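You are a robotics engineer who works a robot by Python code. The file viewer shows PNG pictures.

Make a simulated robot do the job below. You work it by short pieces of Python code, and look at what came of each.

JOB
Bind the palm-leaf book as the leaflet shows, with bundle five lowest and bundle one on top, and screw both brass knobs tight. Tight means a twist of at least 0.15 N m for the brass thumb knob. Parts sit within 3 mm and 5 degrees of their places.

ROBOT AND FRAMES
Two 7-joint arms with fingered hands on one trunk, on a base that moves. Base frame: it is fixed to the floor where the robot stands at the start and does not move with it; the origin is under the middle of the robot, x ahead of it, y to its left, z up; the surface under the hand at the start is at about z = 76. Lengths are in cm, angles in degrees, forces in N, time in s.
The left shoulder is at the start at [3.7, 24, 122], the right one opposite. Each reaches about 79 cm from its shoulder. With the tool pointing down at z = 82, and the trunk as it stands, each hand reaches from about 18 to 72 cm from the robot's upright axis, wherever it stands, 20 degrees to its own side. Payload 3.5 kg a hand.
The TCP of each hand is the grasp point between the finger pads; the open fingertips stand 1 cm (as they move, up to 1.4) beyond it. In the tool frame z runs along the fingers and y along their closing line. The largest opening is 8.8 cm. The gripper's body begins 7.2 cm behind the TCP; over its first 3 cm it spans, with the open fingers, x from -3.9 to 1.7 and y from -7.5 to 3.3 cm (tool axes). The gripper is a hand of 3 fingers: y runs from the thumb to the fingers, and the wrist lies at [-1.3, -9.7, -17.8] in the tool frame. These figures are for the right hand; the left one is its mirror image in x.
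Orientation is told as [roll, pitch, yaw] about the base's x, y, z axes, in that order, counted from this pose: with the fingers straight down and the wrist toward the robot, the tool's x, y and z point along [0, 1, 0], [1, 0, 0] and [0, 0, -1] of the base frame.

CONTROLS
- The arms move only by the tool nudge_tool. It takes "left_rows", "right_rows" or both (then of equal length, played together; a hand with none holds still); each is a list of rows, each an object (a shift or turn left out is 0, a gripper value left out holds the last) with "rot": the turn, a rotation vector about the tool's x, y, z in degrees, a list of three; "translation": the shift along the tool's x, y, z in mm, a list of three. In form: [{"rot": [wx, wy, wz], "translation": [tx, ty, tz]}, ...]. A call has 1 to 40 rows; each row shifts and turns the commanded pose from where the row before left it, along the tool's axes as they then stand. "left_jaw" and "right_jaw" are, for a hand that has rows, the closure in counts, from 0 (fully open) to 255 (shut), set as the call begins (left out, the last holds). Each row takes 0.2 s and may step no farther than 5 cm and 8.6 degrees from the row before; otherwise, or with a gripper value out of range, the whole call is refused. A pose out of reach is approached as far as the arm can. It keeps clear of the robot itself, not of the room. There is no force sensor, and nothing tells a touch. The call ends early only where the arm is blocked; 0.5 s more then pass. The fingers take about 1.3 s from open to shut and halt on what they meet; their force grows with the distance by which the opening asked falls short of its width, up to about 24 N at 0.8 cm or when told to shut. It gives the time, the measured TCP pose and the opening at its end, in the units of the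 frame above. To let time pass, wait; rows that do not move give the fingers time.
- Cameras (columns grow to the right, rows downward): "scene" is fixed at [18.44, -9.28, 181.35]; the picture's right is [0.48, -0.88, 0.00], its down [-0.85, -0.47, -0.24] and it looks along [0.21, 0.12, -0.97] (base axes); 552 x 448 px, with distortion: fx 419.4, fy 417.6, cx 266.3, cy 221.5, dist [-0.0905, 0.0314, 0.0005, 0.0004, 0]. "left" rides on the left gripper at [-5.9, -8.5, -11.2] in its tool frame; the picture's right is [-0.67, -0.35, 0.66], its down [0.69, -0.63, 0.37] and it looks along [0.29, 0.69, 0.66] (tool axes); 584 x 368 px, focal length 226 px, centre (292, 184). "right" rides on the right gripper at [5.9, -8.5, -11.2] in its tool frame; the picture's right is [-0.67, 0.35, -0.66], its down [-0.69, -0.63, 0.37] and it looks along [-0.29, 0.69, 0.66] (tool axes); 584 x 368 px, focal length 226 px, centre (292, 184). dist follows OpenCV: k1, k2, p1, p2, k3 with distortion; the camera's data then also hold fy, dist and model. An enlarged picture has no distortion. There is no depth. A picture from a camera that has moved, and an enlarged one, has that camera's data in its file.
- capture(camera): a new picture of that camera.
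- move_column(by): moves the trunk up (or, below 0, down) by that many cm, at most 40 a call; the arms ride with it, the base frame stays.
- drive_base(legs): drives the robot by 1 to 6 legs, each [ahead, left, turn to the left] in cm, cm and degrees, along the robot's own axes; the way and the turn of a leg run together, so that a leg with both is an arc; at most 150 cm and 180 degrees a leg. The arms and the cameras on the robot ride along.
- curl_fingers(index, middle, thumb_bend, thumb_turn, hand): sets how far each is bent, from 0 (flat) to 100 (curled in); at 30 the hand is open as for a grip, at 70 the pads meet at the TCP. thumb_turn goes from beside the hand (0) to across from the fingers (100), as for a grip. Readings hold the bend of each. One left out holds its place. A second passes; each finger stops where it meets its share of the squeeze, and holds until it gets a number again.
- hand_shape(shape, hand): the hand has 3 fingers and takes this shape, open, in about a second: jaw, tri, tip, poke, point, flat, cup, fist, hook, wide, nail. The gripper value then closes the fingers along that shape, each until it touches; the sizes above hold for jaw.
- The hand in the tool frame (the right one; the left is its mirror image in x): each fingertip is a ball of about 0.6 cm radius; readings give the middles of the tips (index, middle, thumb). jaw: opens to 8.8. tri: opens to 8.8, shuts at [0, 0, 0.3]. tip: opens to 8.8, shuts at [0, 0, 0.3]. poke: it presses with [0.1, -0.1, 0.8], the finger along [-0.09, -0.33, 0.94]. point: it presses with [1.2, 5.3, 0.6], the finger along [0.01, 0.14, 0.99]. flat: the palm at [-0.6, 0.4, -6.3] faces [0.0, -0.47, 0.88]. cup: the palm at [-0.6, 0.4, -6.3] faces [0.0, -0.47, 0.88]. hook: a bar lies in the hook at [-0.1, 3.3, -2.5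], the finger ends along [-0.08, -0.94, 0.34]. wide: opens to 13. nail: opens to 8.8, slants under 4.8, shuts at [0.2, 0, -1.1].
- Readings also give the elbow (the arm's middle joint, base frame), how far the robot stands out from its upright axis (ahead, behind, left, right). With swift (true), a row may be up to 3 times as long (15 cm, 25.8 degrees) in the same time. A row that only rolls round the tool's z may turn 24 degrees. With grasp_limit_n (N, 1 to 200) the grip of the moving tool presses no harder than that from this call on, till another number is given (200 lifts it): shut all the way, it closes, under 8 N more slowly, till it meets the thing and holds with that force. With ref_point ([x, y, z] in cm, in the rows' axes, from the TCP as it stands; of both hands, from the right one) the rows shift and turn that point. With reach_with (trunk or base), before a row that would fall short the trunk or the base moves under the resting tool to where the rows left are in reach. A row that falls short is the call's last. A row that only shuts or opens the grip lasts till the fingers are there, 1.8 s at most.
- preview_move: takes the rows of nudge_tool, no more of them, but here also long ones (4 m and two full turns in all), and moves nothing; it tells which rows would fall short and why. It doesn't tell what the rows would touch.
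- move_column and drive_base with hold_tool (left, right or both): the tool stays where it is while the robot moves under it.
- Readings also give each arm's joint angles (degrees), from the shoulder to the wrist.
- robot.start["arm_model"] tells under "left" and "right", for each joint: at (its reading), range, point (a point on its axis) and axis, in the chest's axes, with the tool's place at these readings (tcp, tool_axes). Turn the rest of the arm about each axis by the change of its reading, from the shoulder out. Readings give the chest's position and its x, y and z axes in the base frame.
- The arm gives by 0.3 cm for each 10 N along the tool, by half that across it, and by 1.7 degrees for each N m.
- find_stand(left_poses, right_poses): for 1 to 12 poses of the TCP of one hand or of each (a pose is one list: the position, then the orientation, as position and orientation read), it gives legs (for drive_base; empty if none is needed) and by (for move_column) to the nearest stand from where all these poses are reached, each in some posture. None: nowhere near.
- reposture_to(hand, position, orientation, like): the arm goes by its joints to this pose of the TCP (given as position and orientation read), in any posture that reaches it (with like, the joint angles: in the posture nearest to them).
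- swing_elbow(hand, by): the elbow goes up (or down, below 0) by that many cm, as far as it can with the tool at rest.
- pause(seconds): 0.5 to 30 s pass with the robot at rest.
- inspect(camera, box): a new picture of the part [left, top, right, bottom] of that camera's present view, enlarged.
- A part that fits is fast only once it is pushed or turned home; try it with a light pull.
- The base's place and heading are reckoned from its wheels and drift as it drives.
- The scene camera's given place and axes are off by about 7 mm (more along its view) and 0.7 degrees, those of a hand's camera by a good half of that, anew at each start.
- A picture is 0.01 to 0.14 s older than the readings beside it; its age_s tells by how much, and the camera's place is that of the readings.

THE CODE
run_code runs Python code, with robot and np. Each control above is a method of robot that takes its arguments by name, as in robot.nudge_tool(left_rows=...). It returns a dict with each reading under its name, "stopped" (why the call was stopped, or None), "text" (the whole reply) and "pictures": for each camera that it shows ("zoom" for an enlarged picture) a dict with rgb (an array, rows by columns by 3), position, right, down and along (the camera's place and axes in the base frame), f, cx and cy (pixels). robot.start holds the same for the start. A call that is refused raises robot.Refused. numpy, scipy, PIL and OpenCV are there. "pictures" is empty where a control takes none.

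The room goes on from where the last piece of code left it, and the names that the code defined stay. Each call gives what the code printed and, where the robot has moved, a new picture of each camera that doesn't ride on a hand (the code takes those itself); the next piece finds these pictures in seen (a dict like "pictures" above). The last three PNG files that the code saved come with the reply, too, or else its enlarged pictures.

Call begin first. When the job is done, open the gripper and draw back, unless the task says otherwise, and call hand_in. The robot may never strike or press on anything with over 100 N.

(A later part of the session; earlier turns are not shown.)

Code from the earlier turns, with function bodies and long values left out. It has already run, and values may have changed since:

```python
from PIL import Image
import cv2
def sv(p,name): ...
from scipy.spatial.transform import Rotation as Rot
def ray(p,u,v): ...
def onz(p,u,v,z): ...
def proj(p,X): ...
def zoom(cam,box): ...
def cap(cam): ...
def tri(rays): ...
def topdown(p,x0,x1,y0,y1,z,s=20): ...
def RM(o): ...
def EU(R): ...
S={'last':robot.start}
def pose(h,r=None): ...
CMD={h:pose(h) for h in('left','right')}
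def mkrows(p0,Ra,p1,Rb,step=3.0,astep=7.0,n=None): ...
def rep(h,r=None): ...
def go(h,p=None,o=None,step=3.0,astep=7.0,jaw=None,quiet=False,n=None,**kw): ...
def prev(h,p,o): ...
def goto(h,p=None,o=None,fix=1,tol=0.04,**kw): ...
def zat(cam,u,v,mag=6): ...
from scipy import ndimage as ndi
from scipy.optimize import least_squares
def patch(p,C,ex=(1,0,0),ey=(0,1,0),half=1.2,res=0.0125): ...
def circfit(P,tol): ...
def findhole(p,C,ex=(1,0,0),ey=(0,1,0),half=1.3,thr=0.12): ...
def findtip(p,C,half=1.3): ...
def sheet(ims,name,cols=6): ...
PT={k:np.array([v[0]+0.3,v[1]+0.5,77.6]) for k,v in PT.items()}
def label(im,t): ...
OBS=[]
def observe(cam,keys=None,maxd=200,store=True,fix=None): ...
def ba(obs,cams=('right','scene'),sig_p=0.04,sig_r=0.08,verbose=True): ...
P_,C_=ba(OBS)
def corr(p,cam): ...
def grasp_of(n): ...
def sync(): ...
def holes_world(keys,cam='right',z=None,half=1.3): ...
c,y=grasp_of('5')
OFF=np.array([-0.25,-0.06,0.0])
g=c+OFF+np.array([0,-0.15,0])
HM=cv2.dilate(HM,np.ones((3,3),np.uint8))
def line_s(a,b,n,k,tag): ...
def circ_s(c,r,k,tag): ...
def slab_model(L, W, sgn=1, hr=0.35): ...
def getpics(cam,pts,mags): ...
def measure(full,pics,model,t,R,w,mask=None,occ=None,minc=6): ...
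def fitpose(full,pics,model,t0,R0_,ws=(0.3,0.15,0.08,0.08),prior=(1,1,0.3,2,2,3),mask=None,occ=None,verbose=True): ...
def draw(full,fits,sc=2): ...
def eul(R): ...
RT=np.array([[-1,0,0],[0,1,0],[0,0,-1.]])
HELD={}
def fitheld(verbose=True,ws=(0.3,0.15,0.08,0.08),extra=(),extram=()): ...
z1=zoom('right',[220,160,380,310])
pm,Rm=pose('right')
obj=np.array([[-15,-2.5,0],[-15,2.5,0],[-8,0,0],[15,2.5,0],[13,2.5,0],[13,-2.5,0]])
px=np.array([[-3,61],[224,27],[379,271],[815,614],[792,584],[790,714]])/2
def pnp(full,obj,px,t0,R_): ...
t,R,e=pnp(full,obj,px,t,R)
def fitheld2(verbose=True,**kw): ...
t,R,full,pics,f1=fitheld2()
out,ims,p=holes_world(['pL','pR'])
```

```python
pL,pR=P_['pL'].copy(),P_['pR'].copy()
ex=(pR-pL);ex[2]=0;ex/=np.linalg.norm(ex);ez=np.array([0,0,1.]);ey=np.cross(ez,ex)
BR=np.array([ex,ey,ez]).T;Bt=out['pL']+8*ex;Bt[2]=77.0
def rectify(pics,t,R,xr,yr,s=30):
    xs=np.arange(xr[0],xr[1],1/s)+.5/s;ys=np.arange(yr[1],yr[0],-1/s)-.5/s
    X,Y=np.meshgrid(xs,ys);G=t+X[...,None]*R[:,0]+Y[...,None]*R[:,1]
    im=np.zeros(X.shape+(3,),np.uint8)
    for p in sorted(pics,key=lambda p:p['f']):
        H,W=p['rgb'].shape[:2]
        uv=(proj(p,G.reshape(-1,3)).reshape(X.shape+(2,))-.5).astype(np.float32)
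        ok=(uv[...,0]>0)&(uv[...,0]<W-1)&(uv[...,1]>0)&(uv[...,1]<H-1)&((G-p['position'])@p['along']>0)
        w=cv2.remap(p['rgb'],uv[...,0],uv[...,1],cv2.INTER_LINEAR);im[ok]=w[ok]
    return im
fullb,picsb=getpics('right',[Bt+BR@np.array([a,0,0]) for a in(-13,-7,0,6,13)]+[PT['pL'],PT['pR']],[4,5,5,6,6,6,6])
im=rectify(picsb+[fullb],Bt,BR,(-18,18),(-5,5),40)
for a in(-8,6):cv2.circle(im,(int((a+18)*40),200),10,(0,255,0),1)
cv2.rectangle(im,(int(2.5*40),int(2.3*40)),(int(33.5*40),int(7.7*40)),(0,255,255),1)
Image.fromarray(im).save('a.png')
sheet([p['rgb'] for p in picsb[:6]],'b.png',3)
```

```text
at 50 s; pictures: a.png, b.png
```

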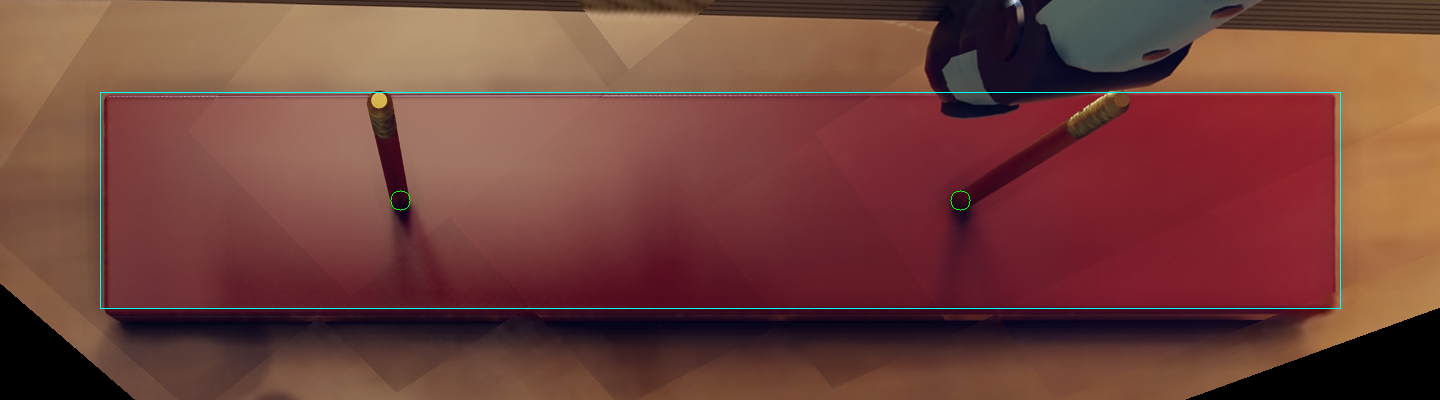

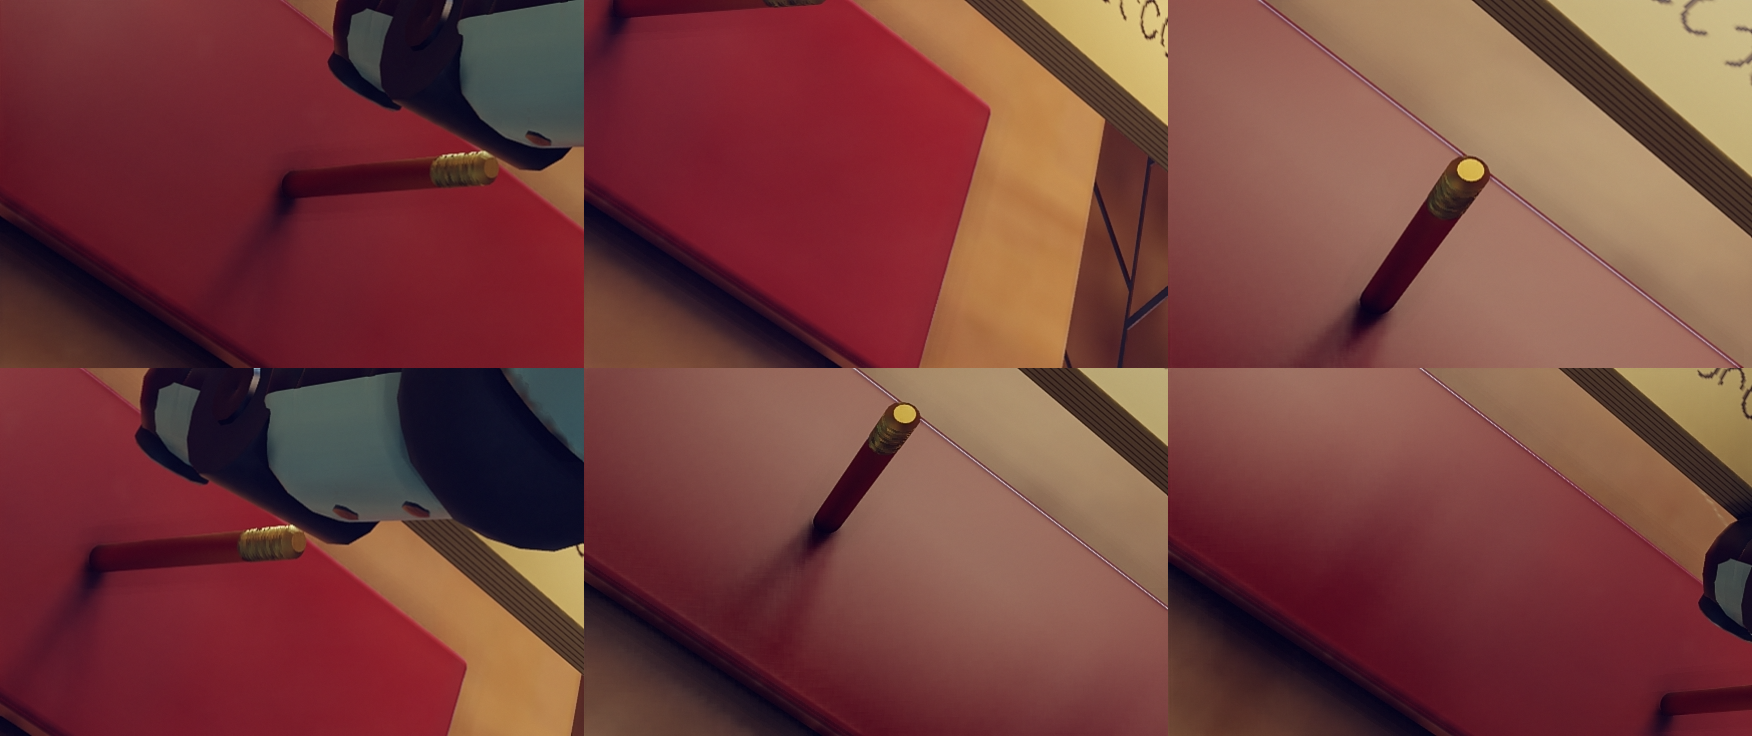

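```python
def findtip2(p,C,half=0.9,r0=0.15):
    im,n,res=patch(p,C,half=half)
    f=cv2.GaussianBlur(im.astype(np.float32),(0,0),1.2)
    g=f[...,0]+f[...,1]-f[...,2]
    acc=[];an=np.linspace(0,2*np.pi,24,endpoint=False)
    for a in an:
        d=np.array([np.sin(a),np.cos(a)])/res
        gi=ndi.shift(g,-d*(r0-0.03),order=1,mode='nearest');go_=ndi.shift(g,-d*(r0+0.03),order=1,mode='nearest')
        acc.append(np.clip((gi-go_)/(gi+20),-0.1,0.25))
    sc=np.mean(acc,0);m=int(0.2/res);sc[:m]=sc[-m:]=0;sc[:,:m]=sc[:,-m:]=0
    sc=cv2.GaussianBlur(sc,(0,0),1.5)
    w=np.clip(sc-0.93*sc.max(),0,None);lab,_=ndi.label(w>0);w*=lab==lab.ravel()[sc.argmax()]
    cy,cx=ndi.center_of_mass(w)
    X=np.array(C)+np.array([(cx-(n-1)/2)*res,(cy-(n-1)/2)*res,0])
    vis=im.copy(); cv2.circle(vis,(int(cx*16),int(cy*16)),int(r0/res*16),(0,255,0),1,cv2.LINE_AA,4)
    return X,float(sc.max()),vis
ZT=83.05
def tips(cam,guess,half=0.9):
    p=corr(cap(cam),cam);out=[];ims=[]
    for X in guess:
        X=np.array([X[0],X[1],ZT]);u,v=proj(p,X)[0]
        Y,q,vis=findtip2(corr(zat(cam,u,v),cam),X,half);out.append((Y,q));ims.append(label(vis,f'{cam} q{q:.2f}'))
    return out,ims
o,ims=tips('right',[P_['pL'],P_['pR']]);print(o)
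TH=[o[0][0],o[1][0]]
TS=[P_['pL'].copy(),P_['pR'].copy()]
def postframe(T,sgn=1):
    a,b=T;ex=b-a;ex[2]=0;ex/=np.linalg.norm(ex);c=(a+b)/2+ex
    if sgn<0: ex=-ex
    return c,np.array([ex,np.cross(ez,ex),ez]).T
def movebody(t,R,tn,Rn,step=1.0,astep=3,**kw):
    # move the hand so that the held body goes from (t,R) to (tn,Rn)
    pm,Rm=pose('right');D=Rn@R.T;pc,Rc=CMD['right']
    pn=tn+D@(pm-t)
    return go('right',pc+(pn-pm),D@Rc,step=step,astep=astep,**kw)
def fitscene(t,R,verbose=True,off=np.zeros(3)):
    full,pics=getpics('scene',[t+off+R@np.array([a,0,0]) for a in(-10,0,10)],[6,6,6])
    ts,Rs,M,r=fitpose(full,pics,HELD['model'],t+off,R,prior=(1,1,0.004,0.02,0.02,3),ws=(0.4,0.25,0.15,0.15),verbose=verbose)
    return ts,Rs,full,pics,(M,r)
def errs(t,R,T,th=0.8):
    sg=HELD['sgn'];out=[]
    for a,X in zip((-8*sg,6*sg),T):
        h=t+R@np.array([a,0,-th]);out.append(h-X)
    return np.array(out)
def drawz(p,fits):return draw(p,fits,1)
cH,RH=postframe(TH)
movebody(t,R,np.r_[cH[:2],85.6],RH)
t,R,full,pics,f1=fitheld2();print('hand err',errs(t,R,TH))
ts,Rs,fs,pss,f2=fitscene(t,R);print('scene err',errs(ts,Rs,TS))
sheet(ims+[drawz(p,[f2]) for p in pss],'b.png',3)
Image.fromarray(draw(full,[f1])).save('a.png')
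```

```text
[(array([ 44.47, -18.43,  83.05]), 0.24273574352264404), (array([ 43.58, -32.21,  83.05]), 0.18033753335475922)]
right t 51.4 pos [43.93, -26.36, 85.39] ori [-1.5, -0.3, -4.0] gap 3.96 cmd [ 43.87 -26.59  85.52] [-1.31 -0.47 -4.42] j [1.1, 54.4, 1.0, 95.8, 63.7, -64.3, 28.3]  
 held score 0.96 in hand [ 0.17 -0.08 -0.13] [-0.2   1.37 -1.3 ] world [ 43.86 -26.18  85.52] [  0.13  -0.13 -95.3 ]
hand err [[ 0.13  0.21  1.65]
 [-0.26  0.05  1.68]]
 fit {'near': (34, 47, -0.006), 'far': (42, 42, 0.005), 'end': (10, 10, -0.01), 'ha': (23, 24, 0.017), 'hb': (3, 21, 0.048)}
scene err [[ 0.33  0.08  1.68]
 [-0.01  0.11  1.62]]
at 51 s; pictures: scene, b.png, a.png
```

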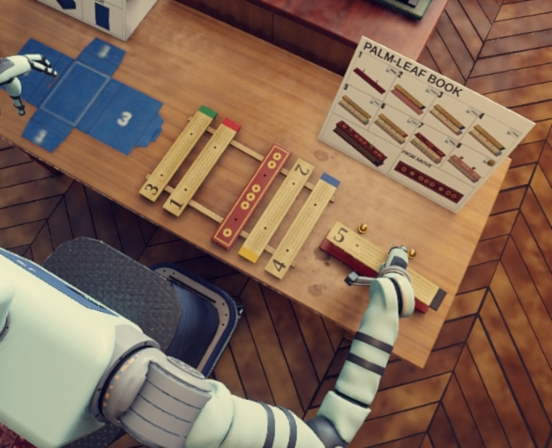

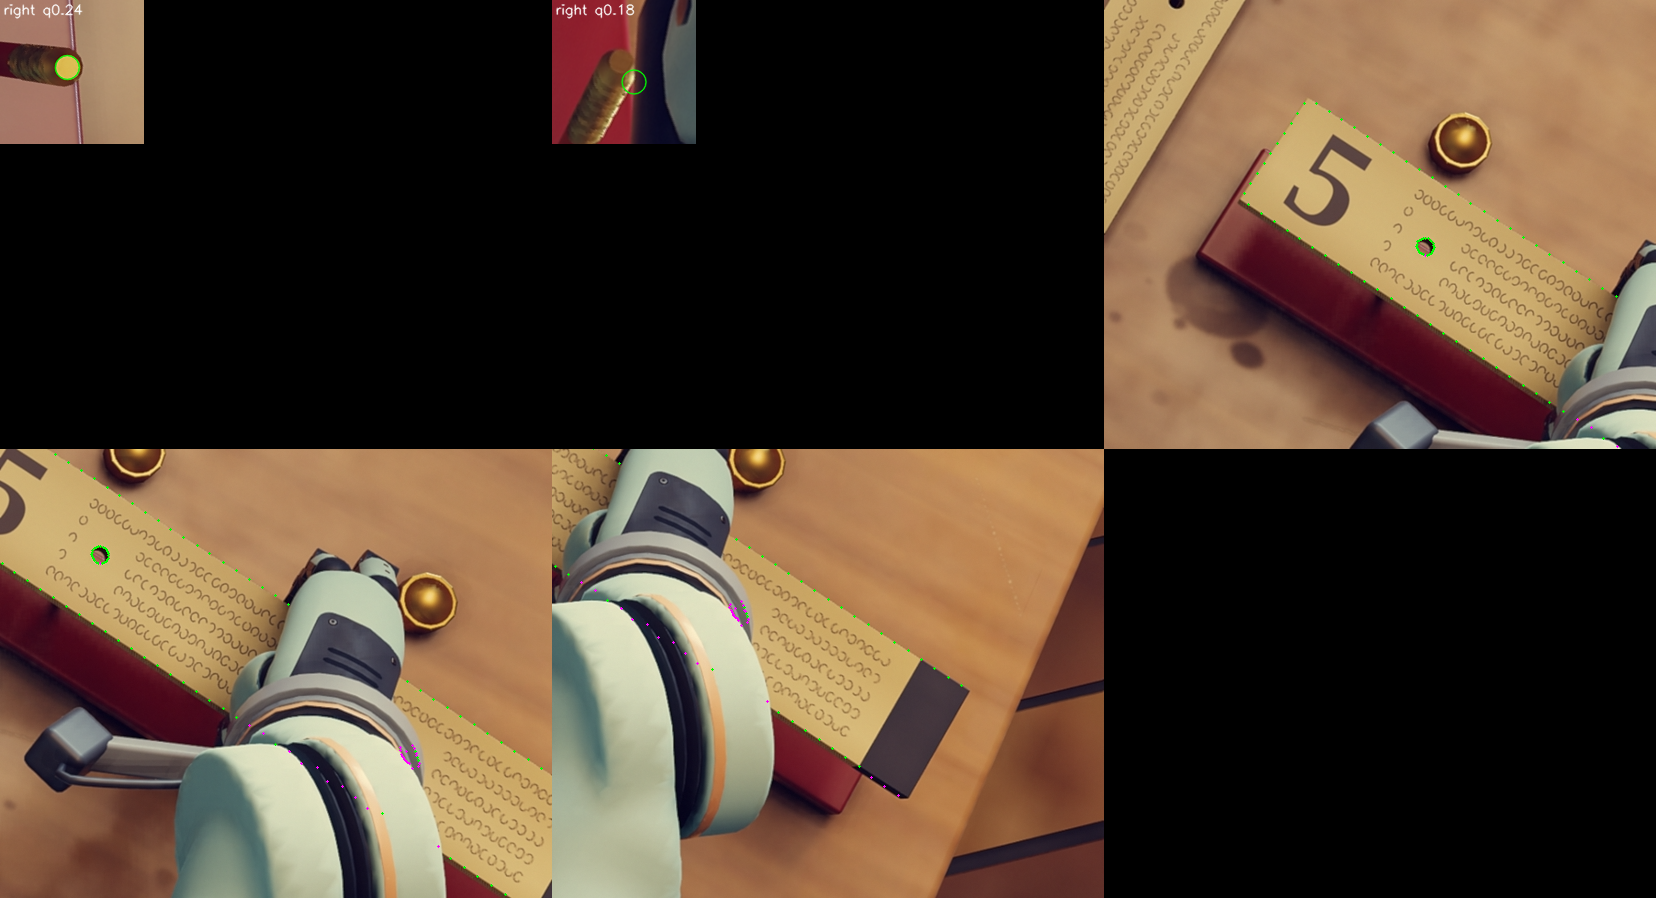

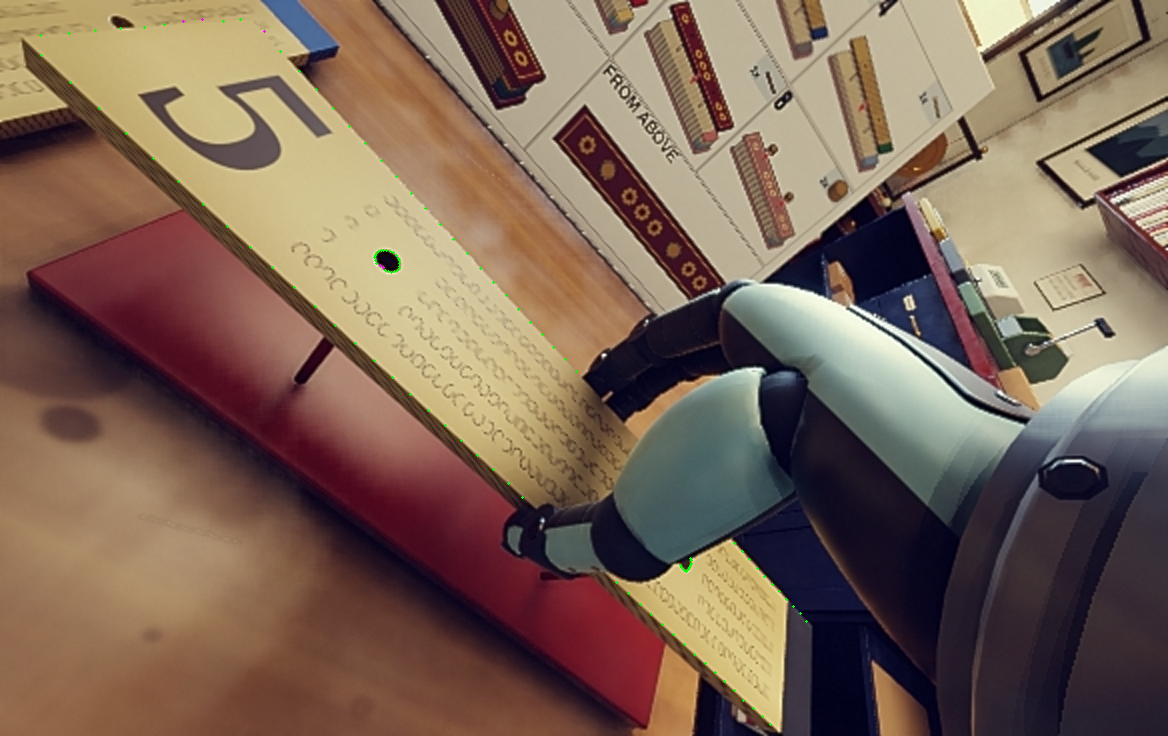

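```python
HP=6.25
def occ_by(full,t,R,L=15.6,W=2.62,th=0.9):
    o=R.T@(np.array(full['position'])-t)
    def f(X):
        x=R.T@(X-t)
        for z in(0.05,-th/2,-th):
            if x[2]<z:
                q=o+(x-o)*(z-o[2])/(x[2]-o[2])
                if abs(q[0])<L and abs(q[1])<W+0.1:return True
        return False
    return f
def post_s(campos,t,R,z0,z1,k=8):
    m=[];o=R.T@(np.array(campos)-t)
    for a,tag in((-8,'pl'),(6,'pr')):
        d=np.array([a,0,0])-o;d[2]=0;d/=np.linalg.norm(d);n=np.cross(ez,d)
        for s in(1,-1):m+=line_s(np.array([a,0,z0])+s*0.25*n,np.array([a,0,z1])+s*0.25*n,s*n,k,tag)
    return m
def board_model(campos,t,R,tip=False,near=True):
    m=line_s([-15.5,-2.4,0],[-15.5,2.4,0],[1,0,0],14,'L')+line_s([15.5,-2.4,0],[15.5,2.4,0],[1,0,0],14,'R')
    m+=line_s([-15,2.7,0],[15,2.7,0],[0,1,0],30,'far')
    if near:m+=line_s([-15,-2.7,0],[15,-2.7,0],[0,1,0],40,'near')
    m+=post_s(campos,t,R,0.5,HP-1.6)
    if tip:m+=circ_s([-8,0,HP],0.15,16,'tl')+circ_s([6,0,HP],0.15,16,'tr')
    return m
Bt0=Bt.copy();Bt0[2]=76.82
bt,bR,M,r=fitpose(fullb,picsb,board_model(fullb['position'],Bt0,BR),Bt0,BR,ws=(0.2,0.12,0.08),prior=(1,1,0.5,0.15,0.15,2),mask=HM)
print(bt,eul(bR))
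for H in(6.1,6.2,6.3,6.4):
    o=[]
    for a,pp in((-8,picsb[2]),(6,picsb[3])):
        X=bt+bR@np.array([a,0,H]);Y,q,vis=findtip2(pp,X,half=0.36);o.append(bR.T@(Y-X))
    print(H,o)
fb,pb=getpics('right',[bt+bR@np.array([a,b,c]) for a,b,c in((-14,-1,0),(-8,-1,1),(-1,-2.7,0),(6,-1.5,0),(14,-1,0))],[5,5,5,6,6])
bt2,bR2,M2,r2=fitpose(fb,pb,board_model(fb['position'],bt,bR),bt,bR,ws=(0.3,0.2,0.12,0.08),prior=(1,1,0.3,0.15,0.15,2),mask=HM,occ=occ_by(fb,t,R))
print(bt2,eul(bR2))
print('rel err',errs(t,R,[bt2+bR2@np.array([a,0,HP]) for a in(-8,6)]))
sheet([drawz(p,[(M,r)]) for p in picsb[:3]]+[drawz(p,[(M2,r2)]) for p in pb],'a.png',3)
```

```text
fit {'L': (14, 14, -0.002), 'R': (14, 14, 0.002), 'far': (15, 25, -0.003), 'near': (26, 40, -0.005), 'pl': (16, 16, 0.012), 'pr': (8, 14, -0.007)}
[ 43.88 -26.43  76.8 ] [  0.22  -0.13 -94.38]
6.1 [array([-0.02,  0.08, -0.  ]), array([-0.13,  0.11, -0.  ])]
6.2 [array([-0.01,  0.04, -0.  ]), array([ 0.08,  0.07, -0.  ])]
6.3 [array([-0., -0.,  0.]), array([-0.1 ,  0.11, -0.  ])]
6.4 [array([ 0.01, -0.05,  0.  ]), array([-0.12,  0.09, -0.  ])]
 fit {'L': (12, 12, -0.001), 'R': (9, 9, -0.001), 'near': (24, 40, -0.003), 'pl': (10, 10, 0.012)}
[ 43.75 -26.37  76.71] [  0.13  -0.6  -93.93]
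rel err [[ 0.31  0.1   1.82]
 [-0.02  0.13  1.7 ]]
at 51 s; pictures: a.png
```

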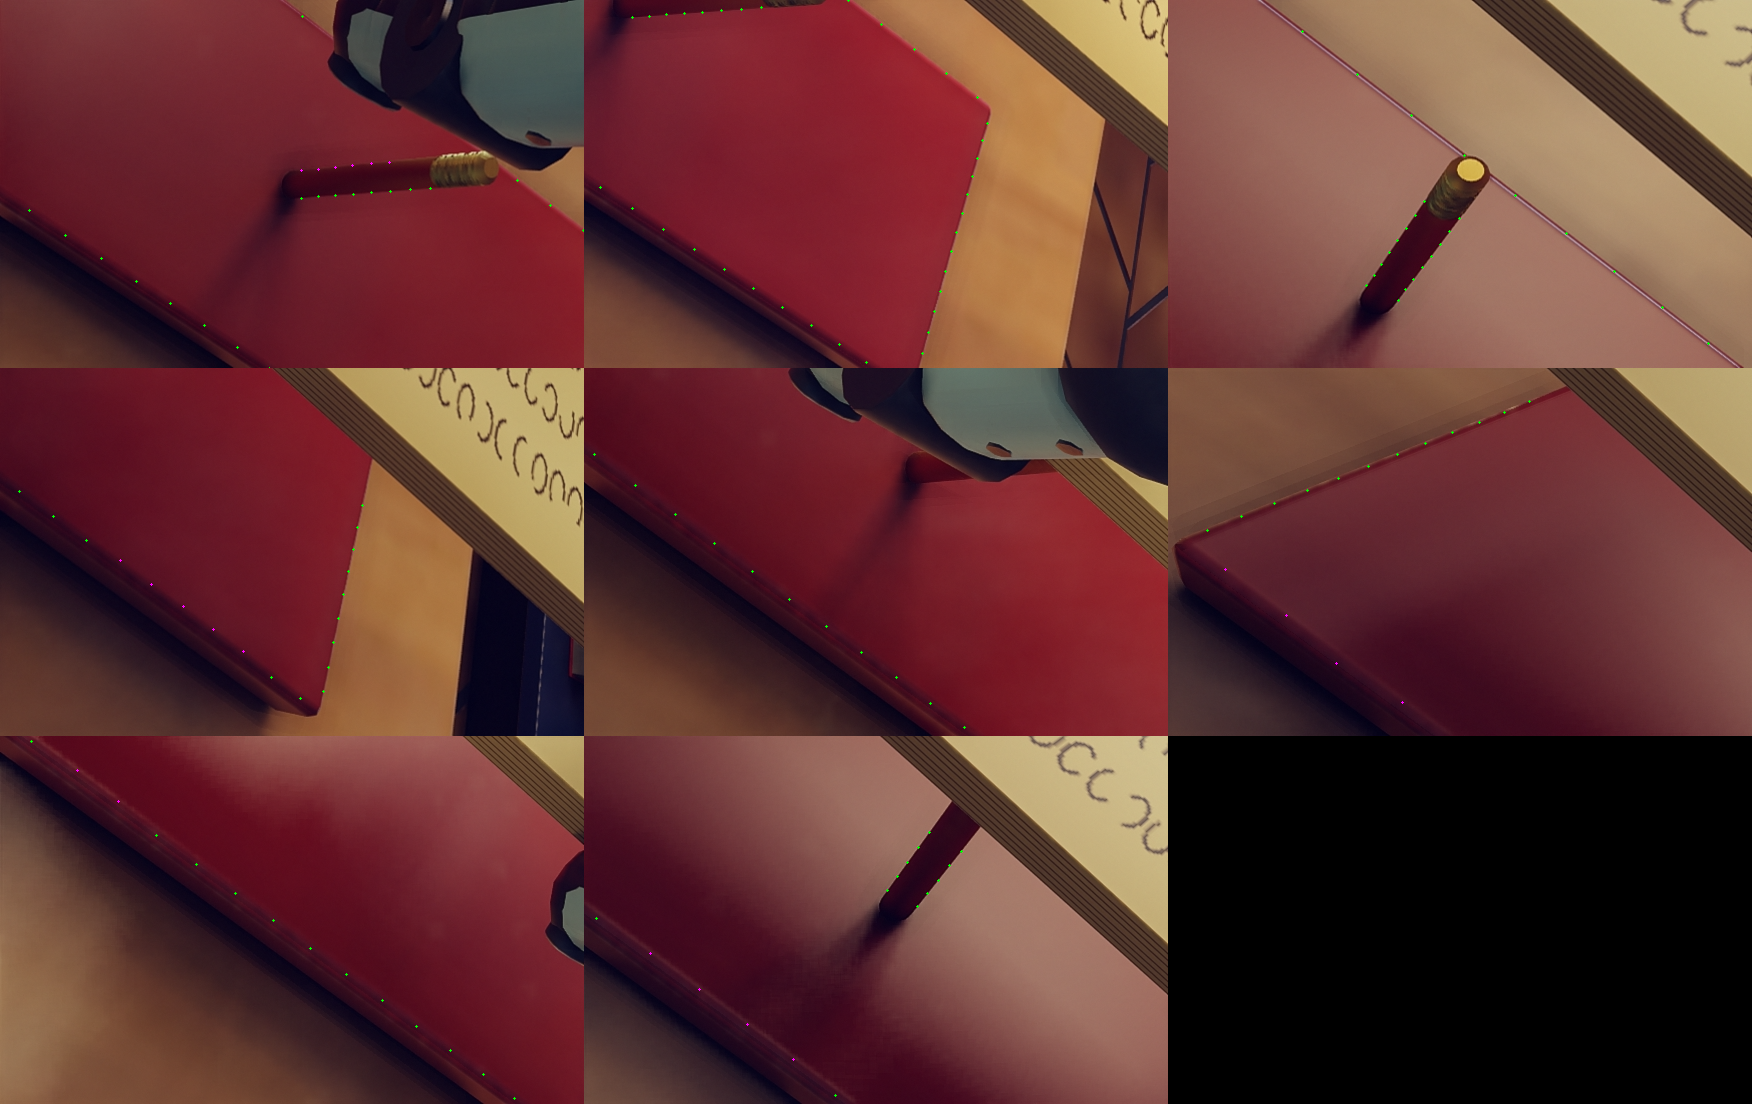

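```python
HP=6.3
BD={'t':bt2,'R':bR2}
def fitboard(t,R,verbose=False):
    bt,bR=BD['t'],Rot.from_euler('z',eul(BD['R'])[2],degrees=True).as_matrix()
    fb,pb=getpics('right',[bt+bR@np.array([a,b,c]) for a,b,c in((-14,-1,0),(-8,-1,1),(-1,-2.7,0),(6,-1.5,0),(14,-1,0))],[5,5,5,6,6])
    bt2,bR2,M2,r2=fitpose(fb,pb,board_model(fb['position'],bt,bR),bt,bR,ws=(0.35,0.2,0.12,0.08),prior=(1,1,0.3,0.15,0.15,2),mask=HM,occ=occ_by(fb,t,R),verbose=verbose)
    return bt2,bR2,fb,pb,(M2,r2)
def state(th=0.8,board=True):
    t,R,full,pics,f1=fitheld2(verbose=False)
    ts,Rs,fs,pss,f2=fitscene(t,R,verbose=False,off=S.get('off',np.zeros(3)))
    e=errs(ts,Rs,TS,th)
    s=f"held {HELD['score']:.2f} {HELD['t']} {eul(RT.T@HELD['R'])} tilt {eul(R)[:2]} | scene({np.sum(np.abs(f2[1])<0.03)}) {e[0]} {e[1]}"
    if board:
        b,Rb,fb,pb,f3=fitboard(t,R);eh=errs(t,R,[b+Rb@np.array([a,0,HP]) for a in(-8,6)],th)
        s+=f" | hand({np.sum(np.abs(f3[1])<0.03)}) {eh[0]} {eh[1]}"
    print(s)
    S.update(t=t,R=R,ts=ts,Rs=Rs,e=e,full=full,pss=pss,f1=f1,f2=f2)
    return e
def correct(dz,gain=1.0,level=0.0,step=0.5):
    e=S['e'];t,R=S['t'],S['R'];cS,RS=postframe(TS)
    lat=e@RS[:,1];dyaw=-(lat[1]-lat[0])/14
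    em=e.mean(0);em[2]=0
    mid=t-RS[:,0]
    D=Rot.from_rotvec([0,0,gain*dyaw]).as_matrix()
    if level:
        ax=np.cross(R[:,2],ez);D=D@Rot.from_rotvec(level*ax).as_matrix()
    movebody(mid,np.eye(3),mid-gain*em+[0,0,dz],D,step=step,astep=1,quiet=True)
    r=S['last'];print('  ->',r['right_position'],r['right_orientation'],r['right_finger_gap'],r['right_fingertips'],r['stopped'] or '')
state()
correct(-0.6);state()
correct(-0.4);state()
correct(-0.2);state()
```

```text
held 0.97 [ 0.17 -0.08 -0.13] [-0.22  1.37 -1.29] tilt [ 0.12 -0.12] | scene(114) [0.33 0.08 1.68] [-0.01  0.11  1.62] | hand(52) [0.29 0.1  1.77] [-0.04  0.13  1.66]
  -> [43.66, -26.57, 84.8] [-1.3, -0.1, -3.3] 3.96 [[0.56, 2.87, 0.23], [-0.88, 2.83, 0.35], [0.05, -2.85, 0.23]] 
held 0.97 [ 0.1   0.02 -0.05] [-0.16  1.2  -0.7 ] tilt [-0.05 -0.1 ] | scene(111) [-0.16 -0.06  1.01] [-0.07 -0.07  0.95] | hand(52) [-0.16 -0.06  1.04] [-0.15 -0.06  1.04]
  -> [43.9, -26.39, 84.32] [-1.3, 0.0, -3.4] 3.96 [[0.56, 2.87, 0.23], [-0.88, 2.83, 0.35], [0.05, -2.85, 0.23]] 
held 0.96 [ 0.08  0.1  -0.02] [ 0.04  1.25 -0.55] tilt [ 0.05 -0.05] | scene(113) [0.04 0.07 0.51] [0.13 0.06 0.44] | hand(54) [0.36 0.13 0.52] [0.42 0.13 0.56]
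  -> [43.76, -26.57, 84.16] [-1.3, -0.1, -3.9] 3.96 [[0.56, 2.87, 0.23], [-0.88, 2.83, 0.35], [0.05, -2.85, 0.23]] 
held 0.92 [ 0.21  0.22 -0.1 ] [-0.28  1.35 -0.5 ] tilt [-0.17  0.05] | scene(109) [ 0.   -0.    0.44] [ 0.03 -0.01  0.34] | hand(51) [0.36 0.03 0.35] [0.34 0.04 0.38]
at 53 s; pictures: scene, 352_zoom.png, 353_zoom.png, 354_zoom.png
```

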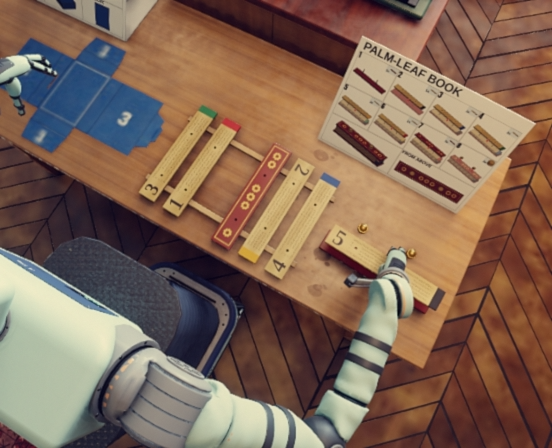

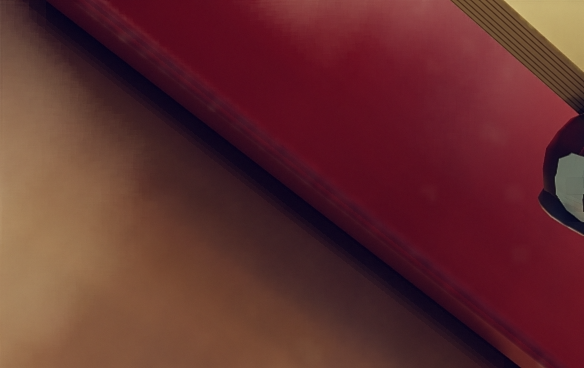

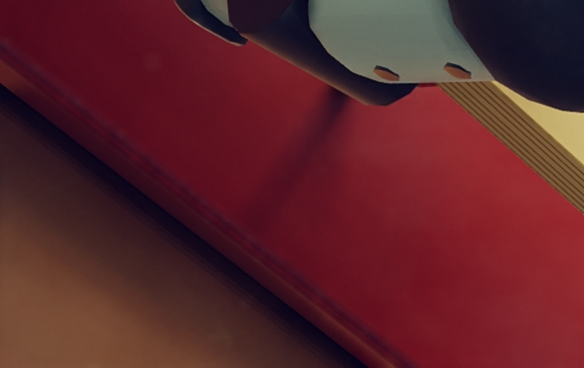

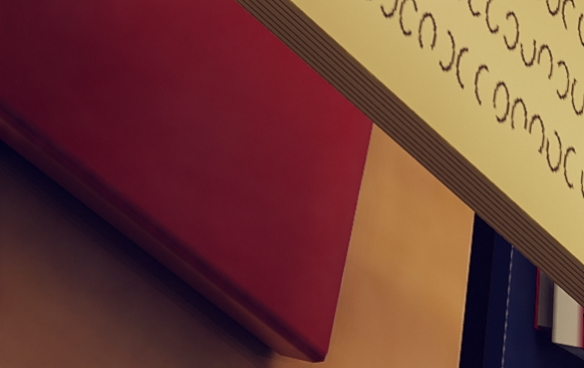

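```python
def holeview(a=-8):
    ts,Rs=S['ts'],S['Rs'];X=ts+Rs@np.array([a,0,0]);p=corr(cap('scene'),'scene');u,v=proj(p,X)[0]
    z=corr(zat('scene',u,v),'scene');im,n,res=patch(z,X,ex=(0,-1,0),ey=(-1,0,0),half=0.8,res=0.005)
    o=z['position'];T=TS[0] if a<0 else TS[1];Y=o+(T-o)*(X[2]-o[2])/(T[2]-o[2]);d=Y-X
    v2=im.copy();cv2.circle(v2,(int((n/2-d[1]/res)),int((n/2-d[0]/res))),int(0.15/res),(0,255,0),1)
    t,R=S['t'],S['R'];X=t+R@np.array([a,0,0]);p=corr(cap('right'),'right');u,v=proj(p,X)[0]
    z=corr(zat('right',u,v),'right');im2,n,res=patch(z,X,ex=(0,-1,0),ey=(-1,0,0),half=0.8,res=0.005)
    return [im,v2,im2]
sheet(holeview(),'a.png')
pm,Rm=pose('right');p=cap('right');Rc=np.array([p['right'],p['down'],p['along']]).T
print(Rm.T@(p['position']-pm),Rm.T@Rc)
for o in OBS[::9]:
    if o['tcp'] is not None: print(o['t'],o['tcp'][1].T@(o['o']-o['tcp'][0]))
Image.fromarray(draw(S['full'],[S['f1']])).save('b.png')
```

```text
[  6.    -8.26 -11.24] [[-0.67 -0.69 -0.28]
 [ 0.35 -0.63  0.69]
 [-0.65  0.37  0.66]]
8.6 [  5.75  -8.47 -11.21]
11.3 [  5.91  -8.63 -11.16]
13.1 [  5.89  -8.35 -11.12]
14.9 [  5.76  -8.44 -11.17]
16.4 [  5.85  -8.57 -11.42]
21.8 [  5.8   -8.47 -11.16]
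26.8 [  6.11  -8.46 -11.11]
at 53 s; pictures: a.png, b.png
```

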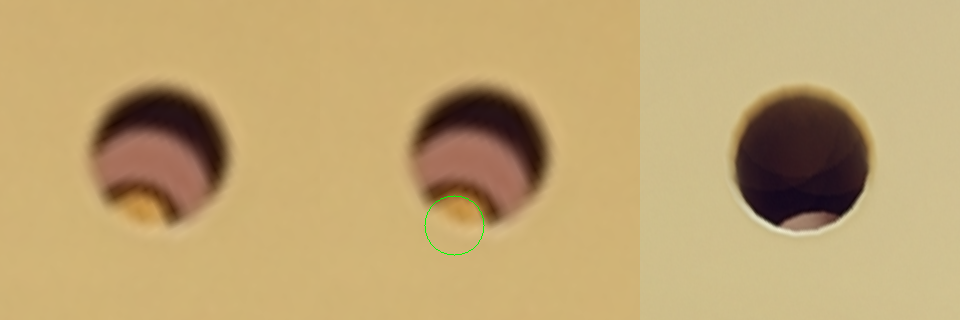

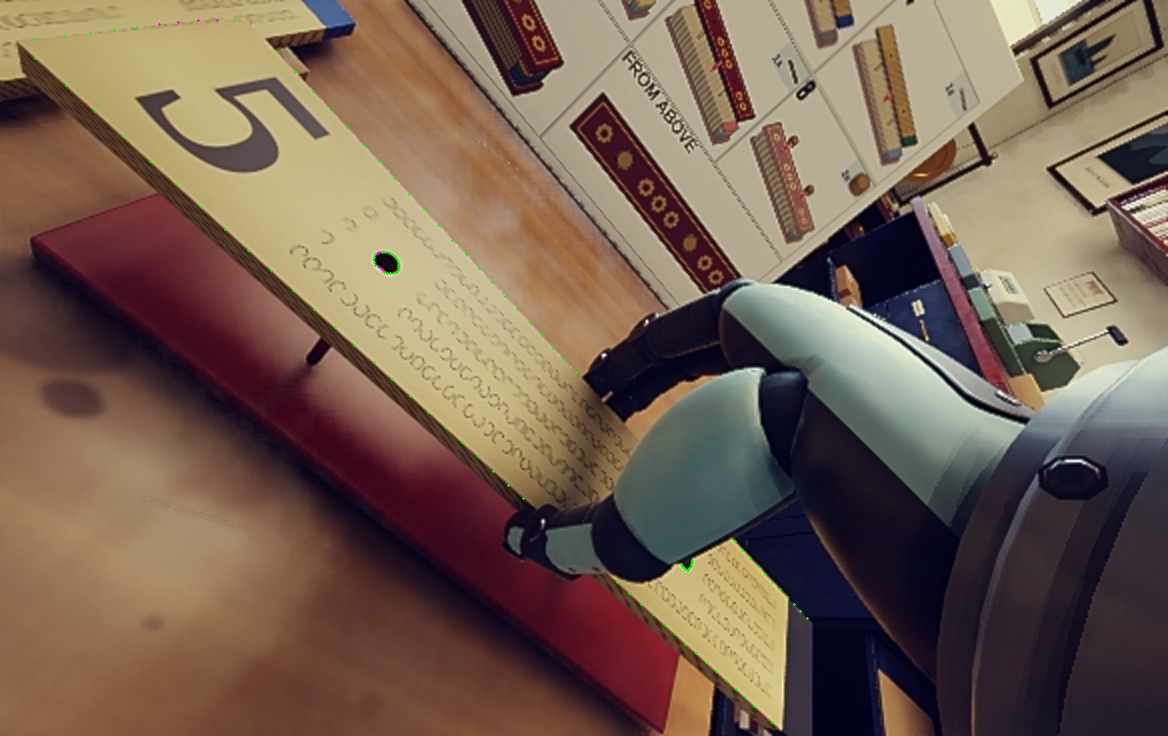

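```python
correct(-0.5,gain=0.5,step=0.2);state(board=False);v1=holeview()
correct(-0.5,gain=0.0,step=0.2);state(board=False);v2=holeview()
sheet(v1+v2,'a.png',3)
```

```text
-> [43.93, -26.49, 83.58] [-1.3, -0.1, -3.9] 3.96 [[0.56, 2.87, 0.23], [-0.88, 2.83, 0.35], [-0.04, -2.92, 0.21]] 
held 0.94 [-0.01 -0.12 -0.13] [-0.27  1.24 -0.54] tilt [-0.16 -0.06] | scene(110) [-0.01 -0.09 -0.12] [-0.03 -0.09 -0.19]
  -> [43.76, -26.58, 83.21] [-1.3, -0.1, -3.9] 3.99 [[0.56, 2.87, 0.23], [-0.88, 2.83, 0.35], [-0.04, -2.92, 0.21]] 
held 0.97 [ 0.01 -0.04  0.01] [-0.32  1.22  0.19] tilt [-0.22 -0.08] | scene(108) [-0.14 -0.2  -0.64] [ 0.05 -0.21 -0.7 ]
at 55 s; pictures: scene, a.png
```

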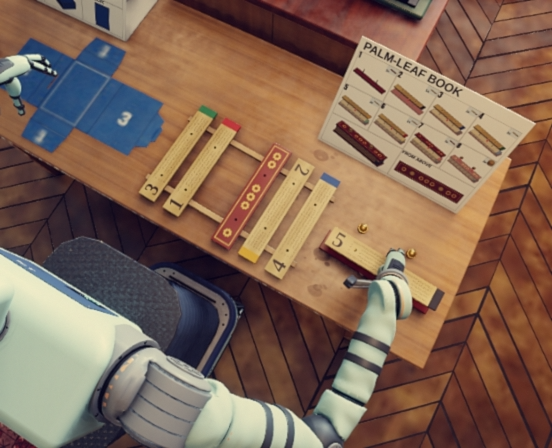

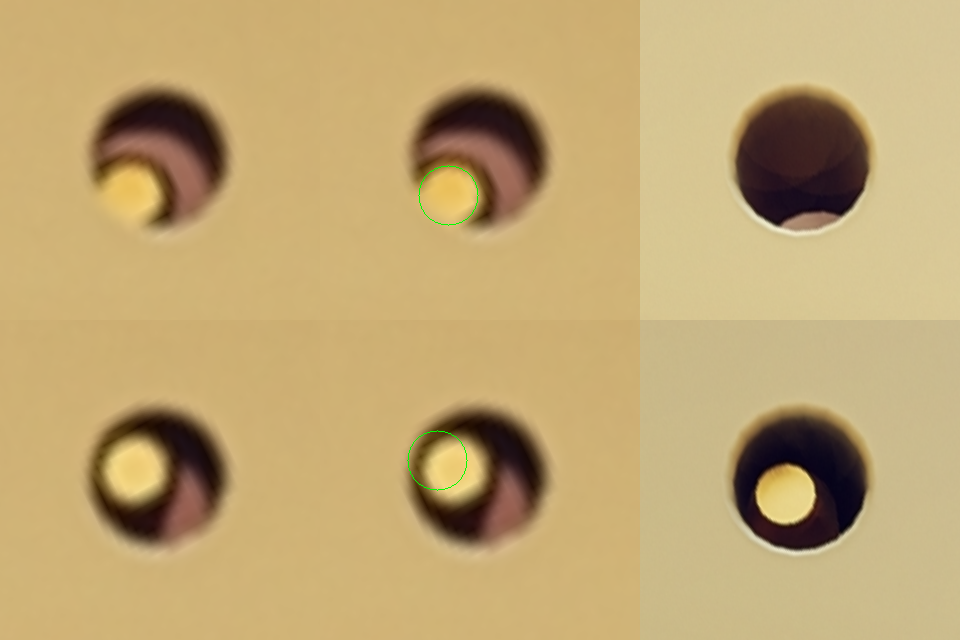

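```python
def retip():
    o,ims=tips('scene',[TS[0]],half=0.55)
    if o[0][1]>0.15:
        d=o[0][0]-TS[0];d[2]=0
        TS[0]=TS[0]+d;TS[1]=TS[1]+np.array([0,d[1],0])
        return d
print(retip());S['e']=errs(S['ts'],S['Rs'],TS);print(S['e'])
for dz in(-1.0,-1.3,-1.3):
    correct(dz,gain=0.8,step=0.35);print(retip());state(board=False)
sheet(holeview(),'a.png');Image.fromarray(draw(S['full'],[S['f1']])).save('b.png')
```

```text
[-0.05 -0.1   0.  ]
[[-0.09 -0.1  -0.64]
 [ 0.05 -0.12 -0.7 ]]
  -> [43.69, -26.49, 81.99] [-1.2, -0.2, -3.8] 4.03 [[0.4, 2.76, 0.35], [-1.07, 2.79, 0.28], [-0.04, -2.92, 0.21]] 
[-0.01  0.01  0.  ]
held 0.97 [-0.07  0.06 -0.17] [-0.25  0.44 -0.4 ] tilt [-0.04 -0.76] | scene(111) [-0.09 -0.05 -1.77] [-0.1  -0.05 -1.67]
  -> [43.97, -26.52, 80.95] [-1.2, -0.2, -3.8] 4.03 [[0.41, 2.74, 0.24], [-1.07, 2.79, 0.28], [-0.04, -2.92, 0.21]] 
[0. 0. 0.]
held 0.96 [ 0.05  0.02 -0.12] [-0.33 -0.47 -0.39] tilt [-0.12 -1.66] | scene(108) [ 0.07  0.02 -2.99] [ 0.06  0.02 -2.67]
  -> [43.78, -26.56, 79.55] [-1.2, -0.2, -3.8] 4.03 [[0.31, 2.82, 0.32], [-1.07, 2.79, 0.28], [-0.04, -2.92, 0.21]] 
[0. 0. 0.]
held 0.97 [ 0.05  0.05 -0.13] [-0.17 -0.39 -0.29] tilt [ 0.04 -1.59] | scene(113) [-0.08 -0.05 -4.36] [-0.04 -0.05 -4.06]
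at 59 s; pictures: scene, a.png, b.png
```

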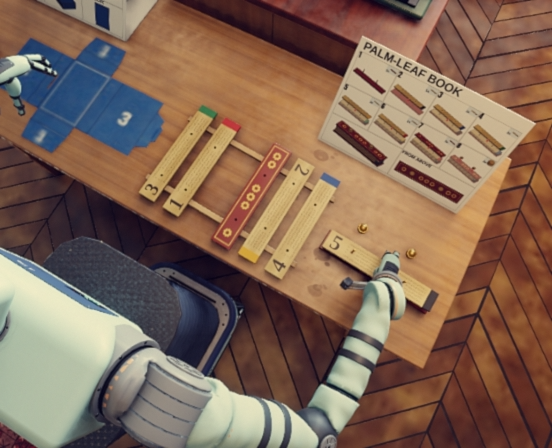

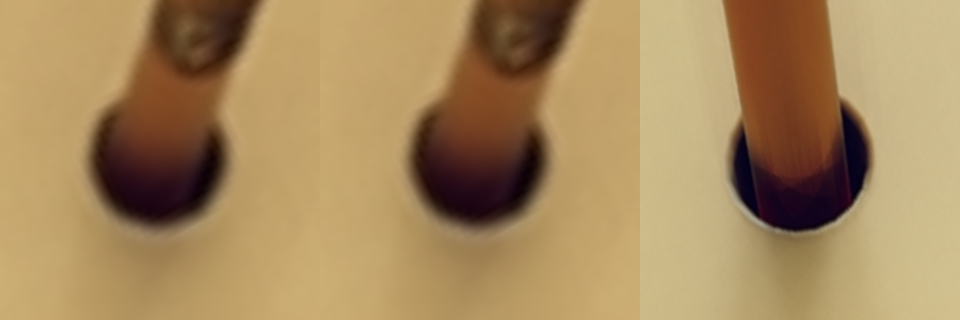

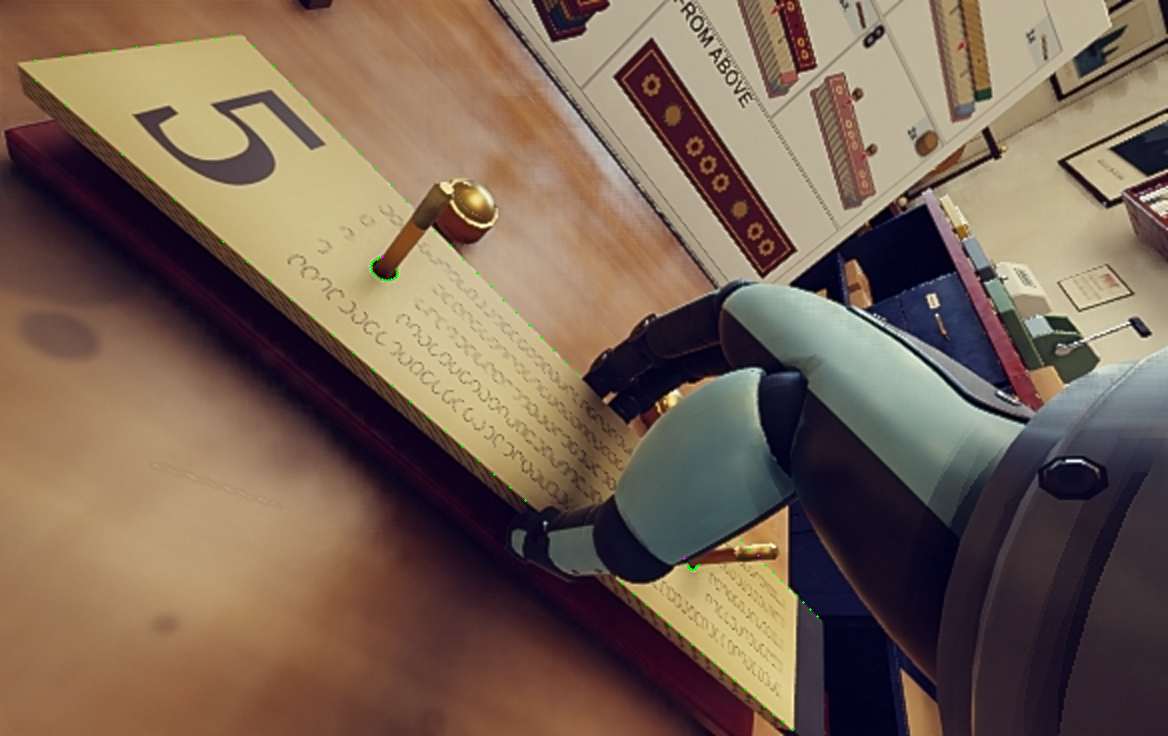

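```python
correct(-1.0,gain=0.6,level=0.7,step=0.35);state(board=False)
dz=-(6.3+S['e'][:,2].mean())+0.12;print(dz)
correct(dz,gain=0.5,level=0.5,step=0.25);state(board=False)
go('right',jaw=60,n=5)
p=CMD['right'][0]
go('right',p+[0,0,4],step=1);go('right',p+[0,0,12],step=2)
pp=cap('right');sv(pp,'a.png')
```

```text
-> [43.73, -26.35, 78.56] [0.0, -0.3, -4.3] 4.03 [[0.31, 2.82, 0.32], [-1.07, 2.79, 0.28], [-0.15, -2.91, 0.23]] 
held 0.93 [-0.07  0.38  0.05] [ 2.04 -2.37 -0.18] tilt [ 2.34 -2.37] | scene(81) [ 0.12  0.01 -5.64] [ 0.    0.02 -5.15]
-0.781131051035537
  -> [43.81, -26.4, 78.26] [0.8, 0.5, -4.1] 4.05 [[0.43, 2.81, 0.38], [-1.07, 2.79, 0.28], [-0.15, -2.91, 0.23]] 
held 0.82 [-0.12  0.15  0.16] [ 1.96 -1.3   0.19] tilt [ 1.47 -0.5 ] | scene(86) [ 0.02  0.02 -5.79] [ 0.11  0.01 -5.76]
right t 62.4 pos [43.76, -26.41, 77.96] ori [0.9, 0.8, -4.0] gap 6.63 cmd [ 43.79 -26.55  77.9 ] [ 0.99  0.72 -4.06] j [3.2, 48.5, -3.6, 83.2, 62.0, -53.3, 17.2]  
right t 63.6 pos [43.76, -26.55, 81.81] ori [0.9, 0.8, -4.0] gap 6.63 cmd [ 43.79 -26.55  81.9 ] [ 0.99  0.72 -4.06] j [2.1, 52.4, -1.6, 89.3, 64.9, -58.6, 22.5]  
right t 64.9 pos [43.87, -26.45, 89.84] ori [0.9, 0.8, -4.0] gap 6.63 cmd [ 43.79 -26.55  89.9 ] [ 0.99  0.72 -4.06] j [1.1, 60.4, 3.2, 98.9, 73.1, -68.9, 31.6]
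at 65 s; pictures: scene, a.png
```

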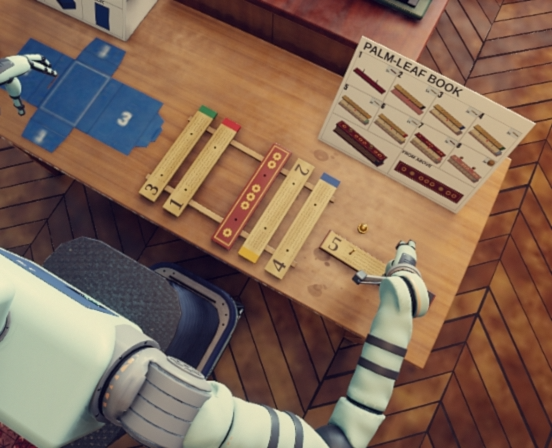

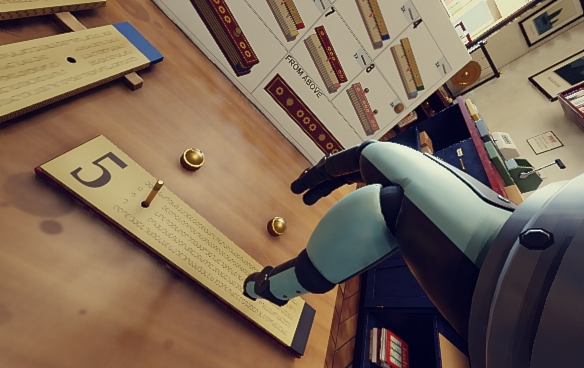

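```python
def hover(n,yaw_add=0,jaw=62):
    c,y=grasp_of(n);y+=yaw_add;c=c+OFF
    goto('right',[c[0],c[1],90],[0,0,y],fix=0,quiet=True,jaw=jaw)
    goto('right',[c[0],c[1],83],[0,0,y],fix=0,quiet=True)
    out,ims,p=holes_world([n+'a',n+'b'])
    ds=[out[k]-PT[k] for k in out];print(n,ds)
    return grasp_of(n)[0]+np.mean(ds,0),y,ims
def alltips():
    o,ims=tips('scene',TS,half=0.9);print(o,np.linalg.norm(o[0][0]-o[1][0]))
    return o,ims
g,y,ims=hover('4');print(g)
o,ims2=alltips()
sheet(ims+ims2,'b.png')
sv(zoom('scene',[310,205,445,320]),'a.png')
```

```text
4 [array([-0.16, -0.15,  0.  ])]
[45.43 -4.77 77.7 ]
[(array([ 44.28, -19.05,  83.05]), 0.06823045015335083), (array([ 43.42, -32.41,  83.05]), 0.2333853542804718)] 13.387878154334645
at 70 s; pictures: scene, b.png, a.png
```

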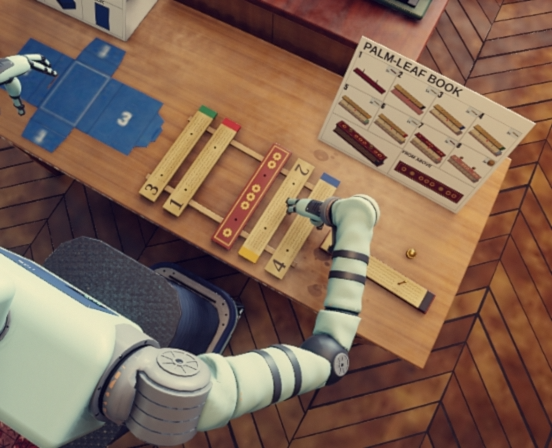

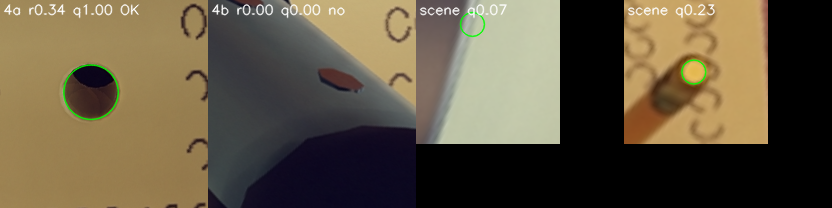

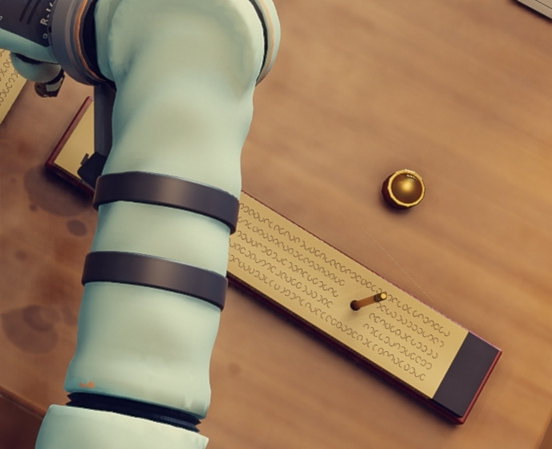

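```python
TS[1]=o[1][0].copy();print(TS)
def pick(g,y,zg=77.62,L=15,W=2.5,sgn=1,dz=-0.08,hr=0.35):
    Rt=RM([0,0,y]);g=g-0.1*Rt[:,1]
    CMD['right']=CMD['right']
    go('right',[g[0],g[1],79.6],[0,0,y],step=1.5,quiet=True)
    e=pose('right')[0]-CMD['right'][0];e[2]=0
    go('right',np.array([g[0],g[1],zg])-0.7*e,[0,0,y],step=0.7)
    go('right',jaw=255,n=6,grasp_limit_n=20)
    HELD.update(t=np.array([0,0,dz]),R=RT.copy(),model=slab_model(L,W,sgn,hr),sgn=sgn)
    go('right',CMD['right'][0]+[0,0,2.4],step=0.6,quiet=True)
    print(S['last']['right_fingertips'])
    return fitheld2()
t,R,full,pics,f1=pick(g,y)
Image.fromarray(draw(full,[f1])).save('a.png')
```

```text
[array([ 44.47, -18.46,  83.02]), array([ 43.42, -32.41,  83.05])]
right t 72.0 pos [45.46, -4.98, 77.58] ori [0.3, -0.1, 87.4] gap 6.63 cmd [45.43 -5.02 77.62] [ 0.    0.   87.24] j [27.7, 38.5, -22.2, 69.6, 108.3, -90.6, -56.1]  
right t 74.0 pos [45.45, -5.0, 77.59] ori [0.3, -0.1, 87.4] gap 4.11 cmd [45.43 -5.02 77.62] [ 0.    0.   87.24] j [27.7, 38.5, -22.2, 69.7, 108.2, -90.5, -56.1]  
[[0.45, 2.89, 0.27], [-0.93, 2.86, 0.24], [0.12, -2.81, 0.19]]
 held score 0.97 in hand [ 0.1  -0.04 -0.09] [-0.03  0.48  0.11] world [45.4  -4.9  80.07] [ 0.07  0.78 -2.49]
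at 75 s; pictures: scene, a.png
```

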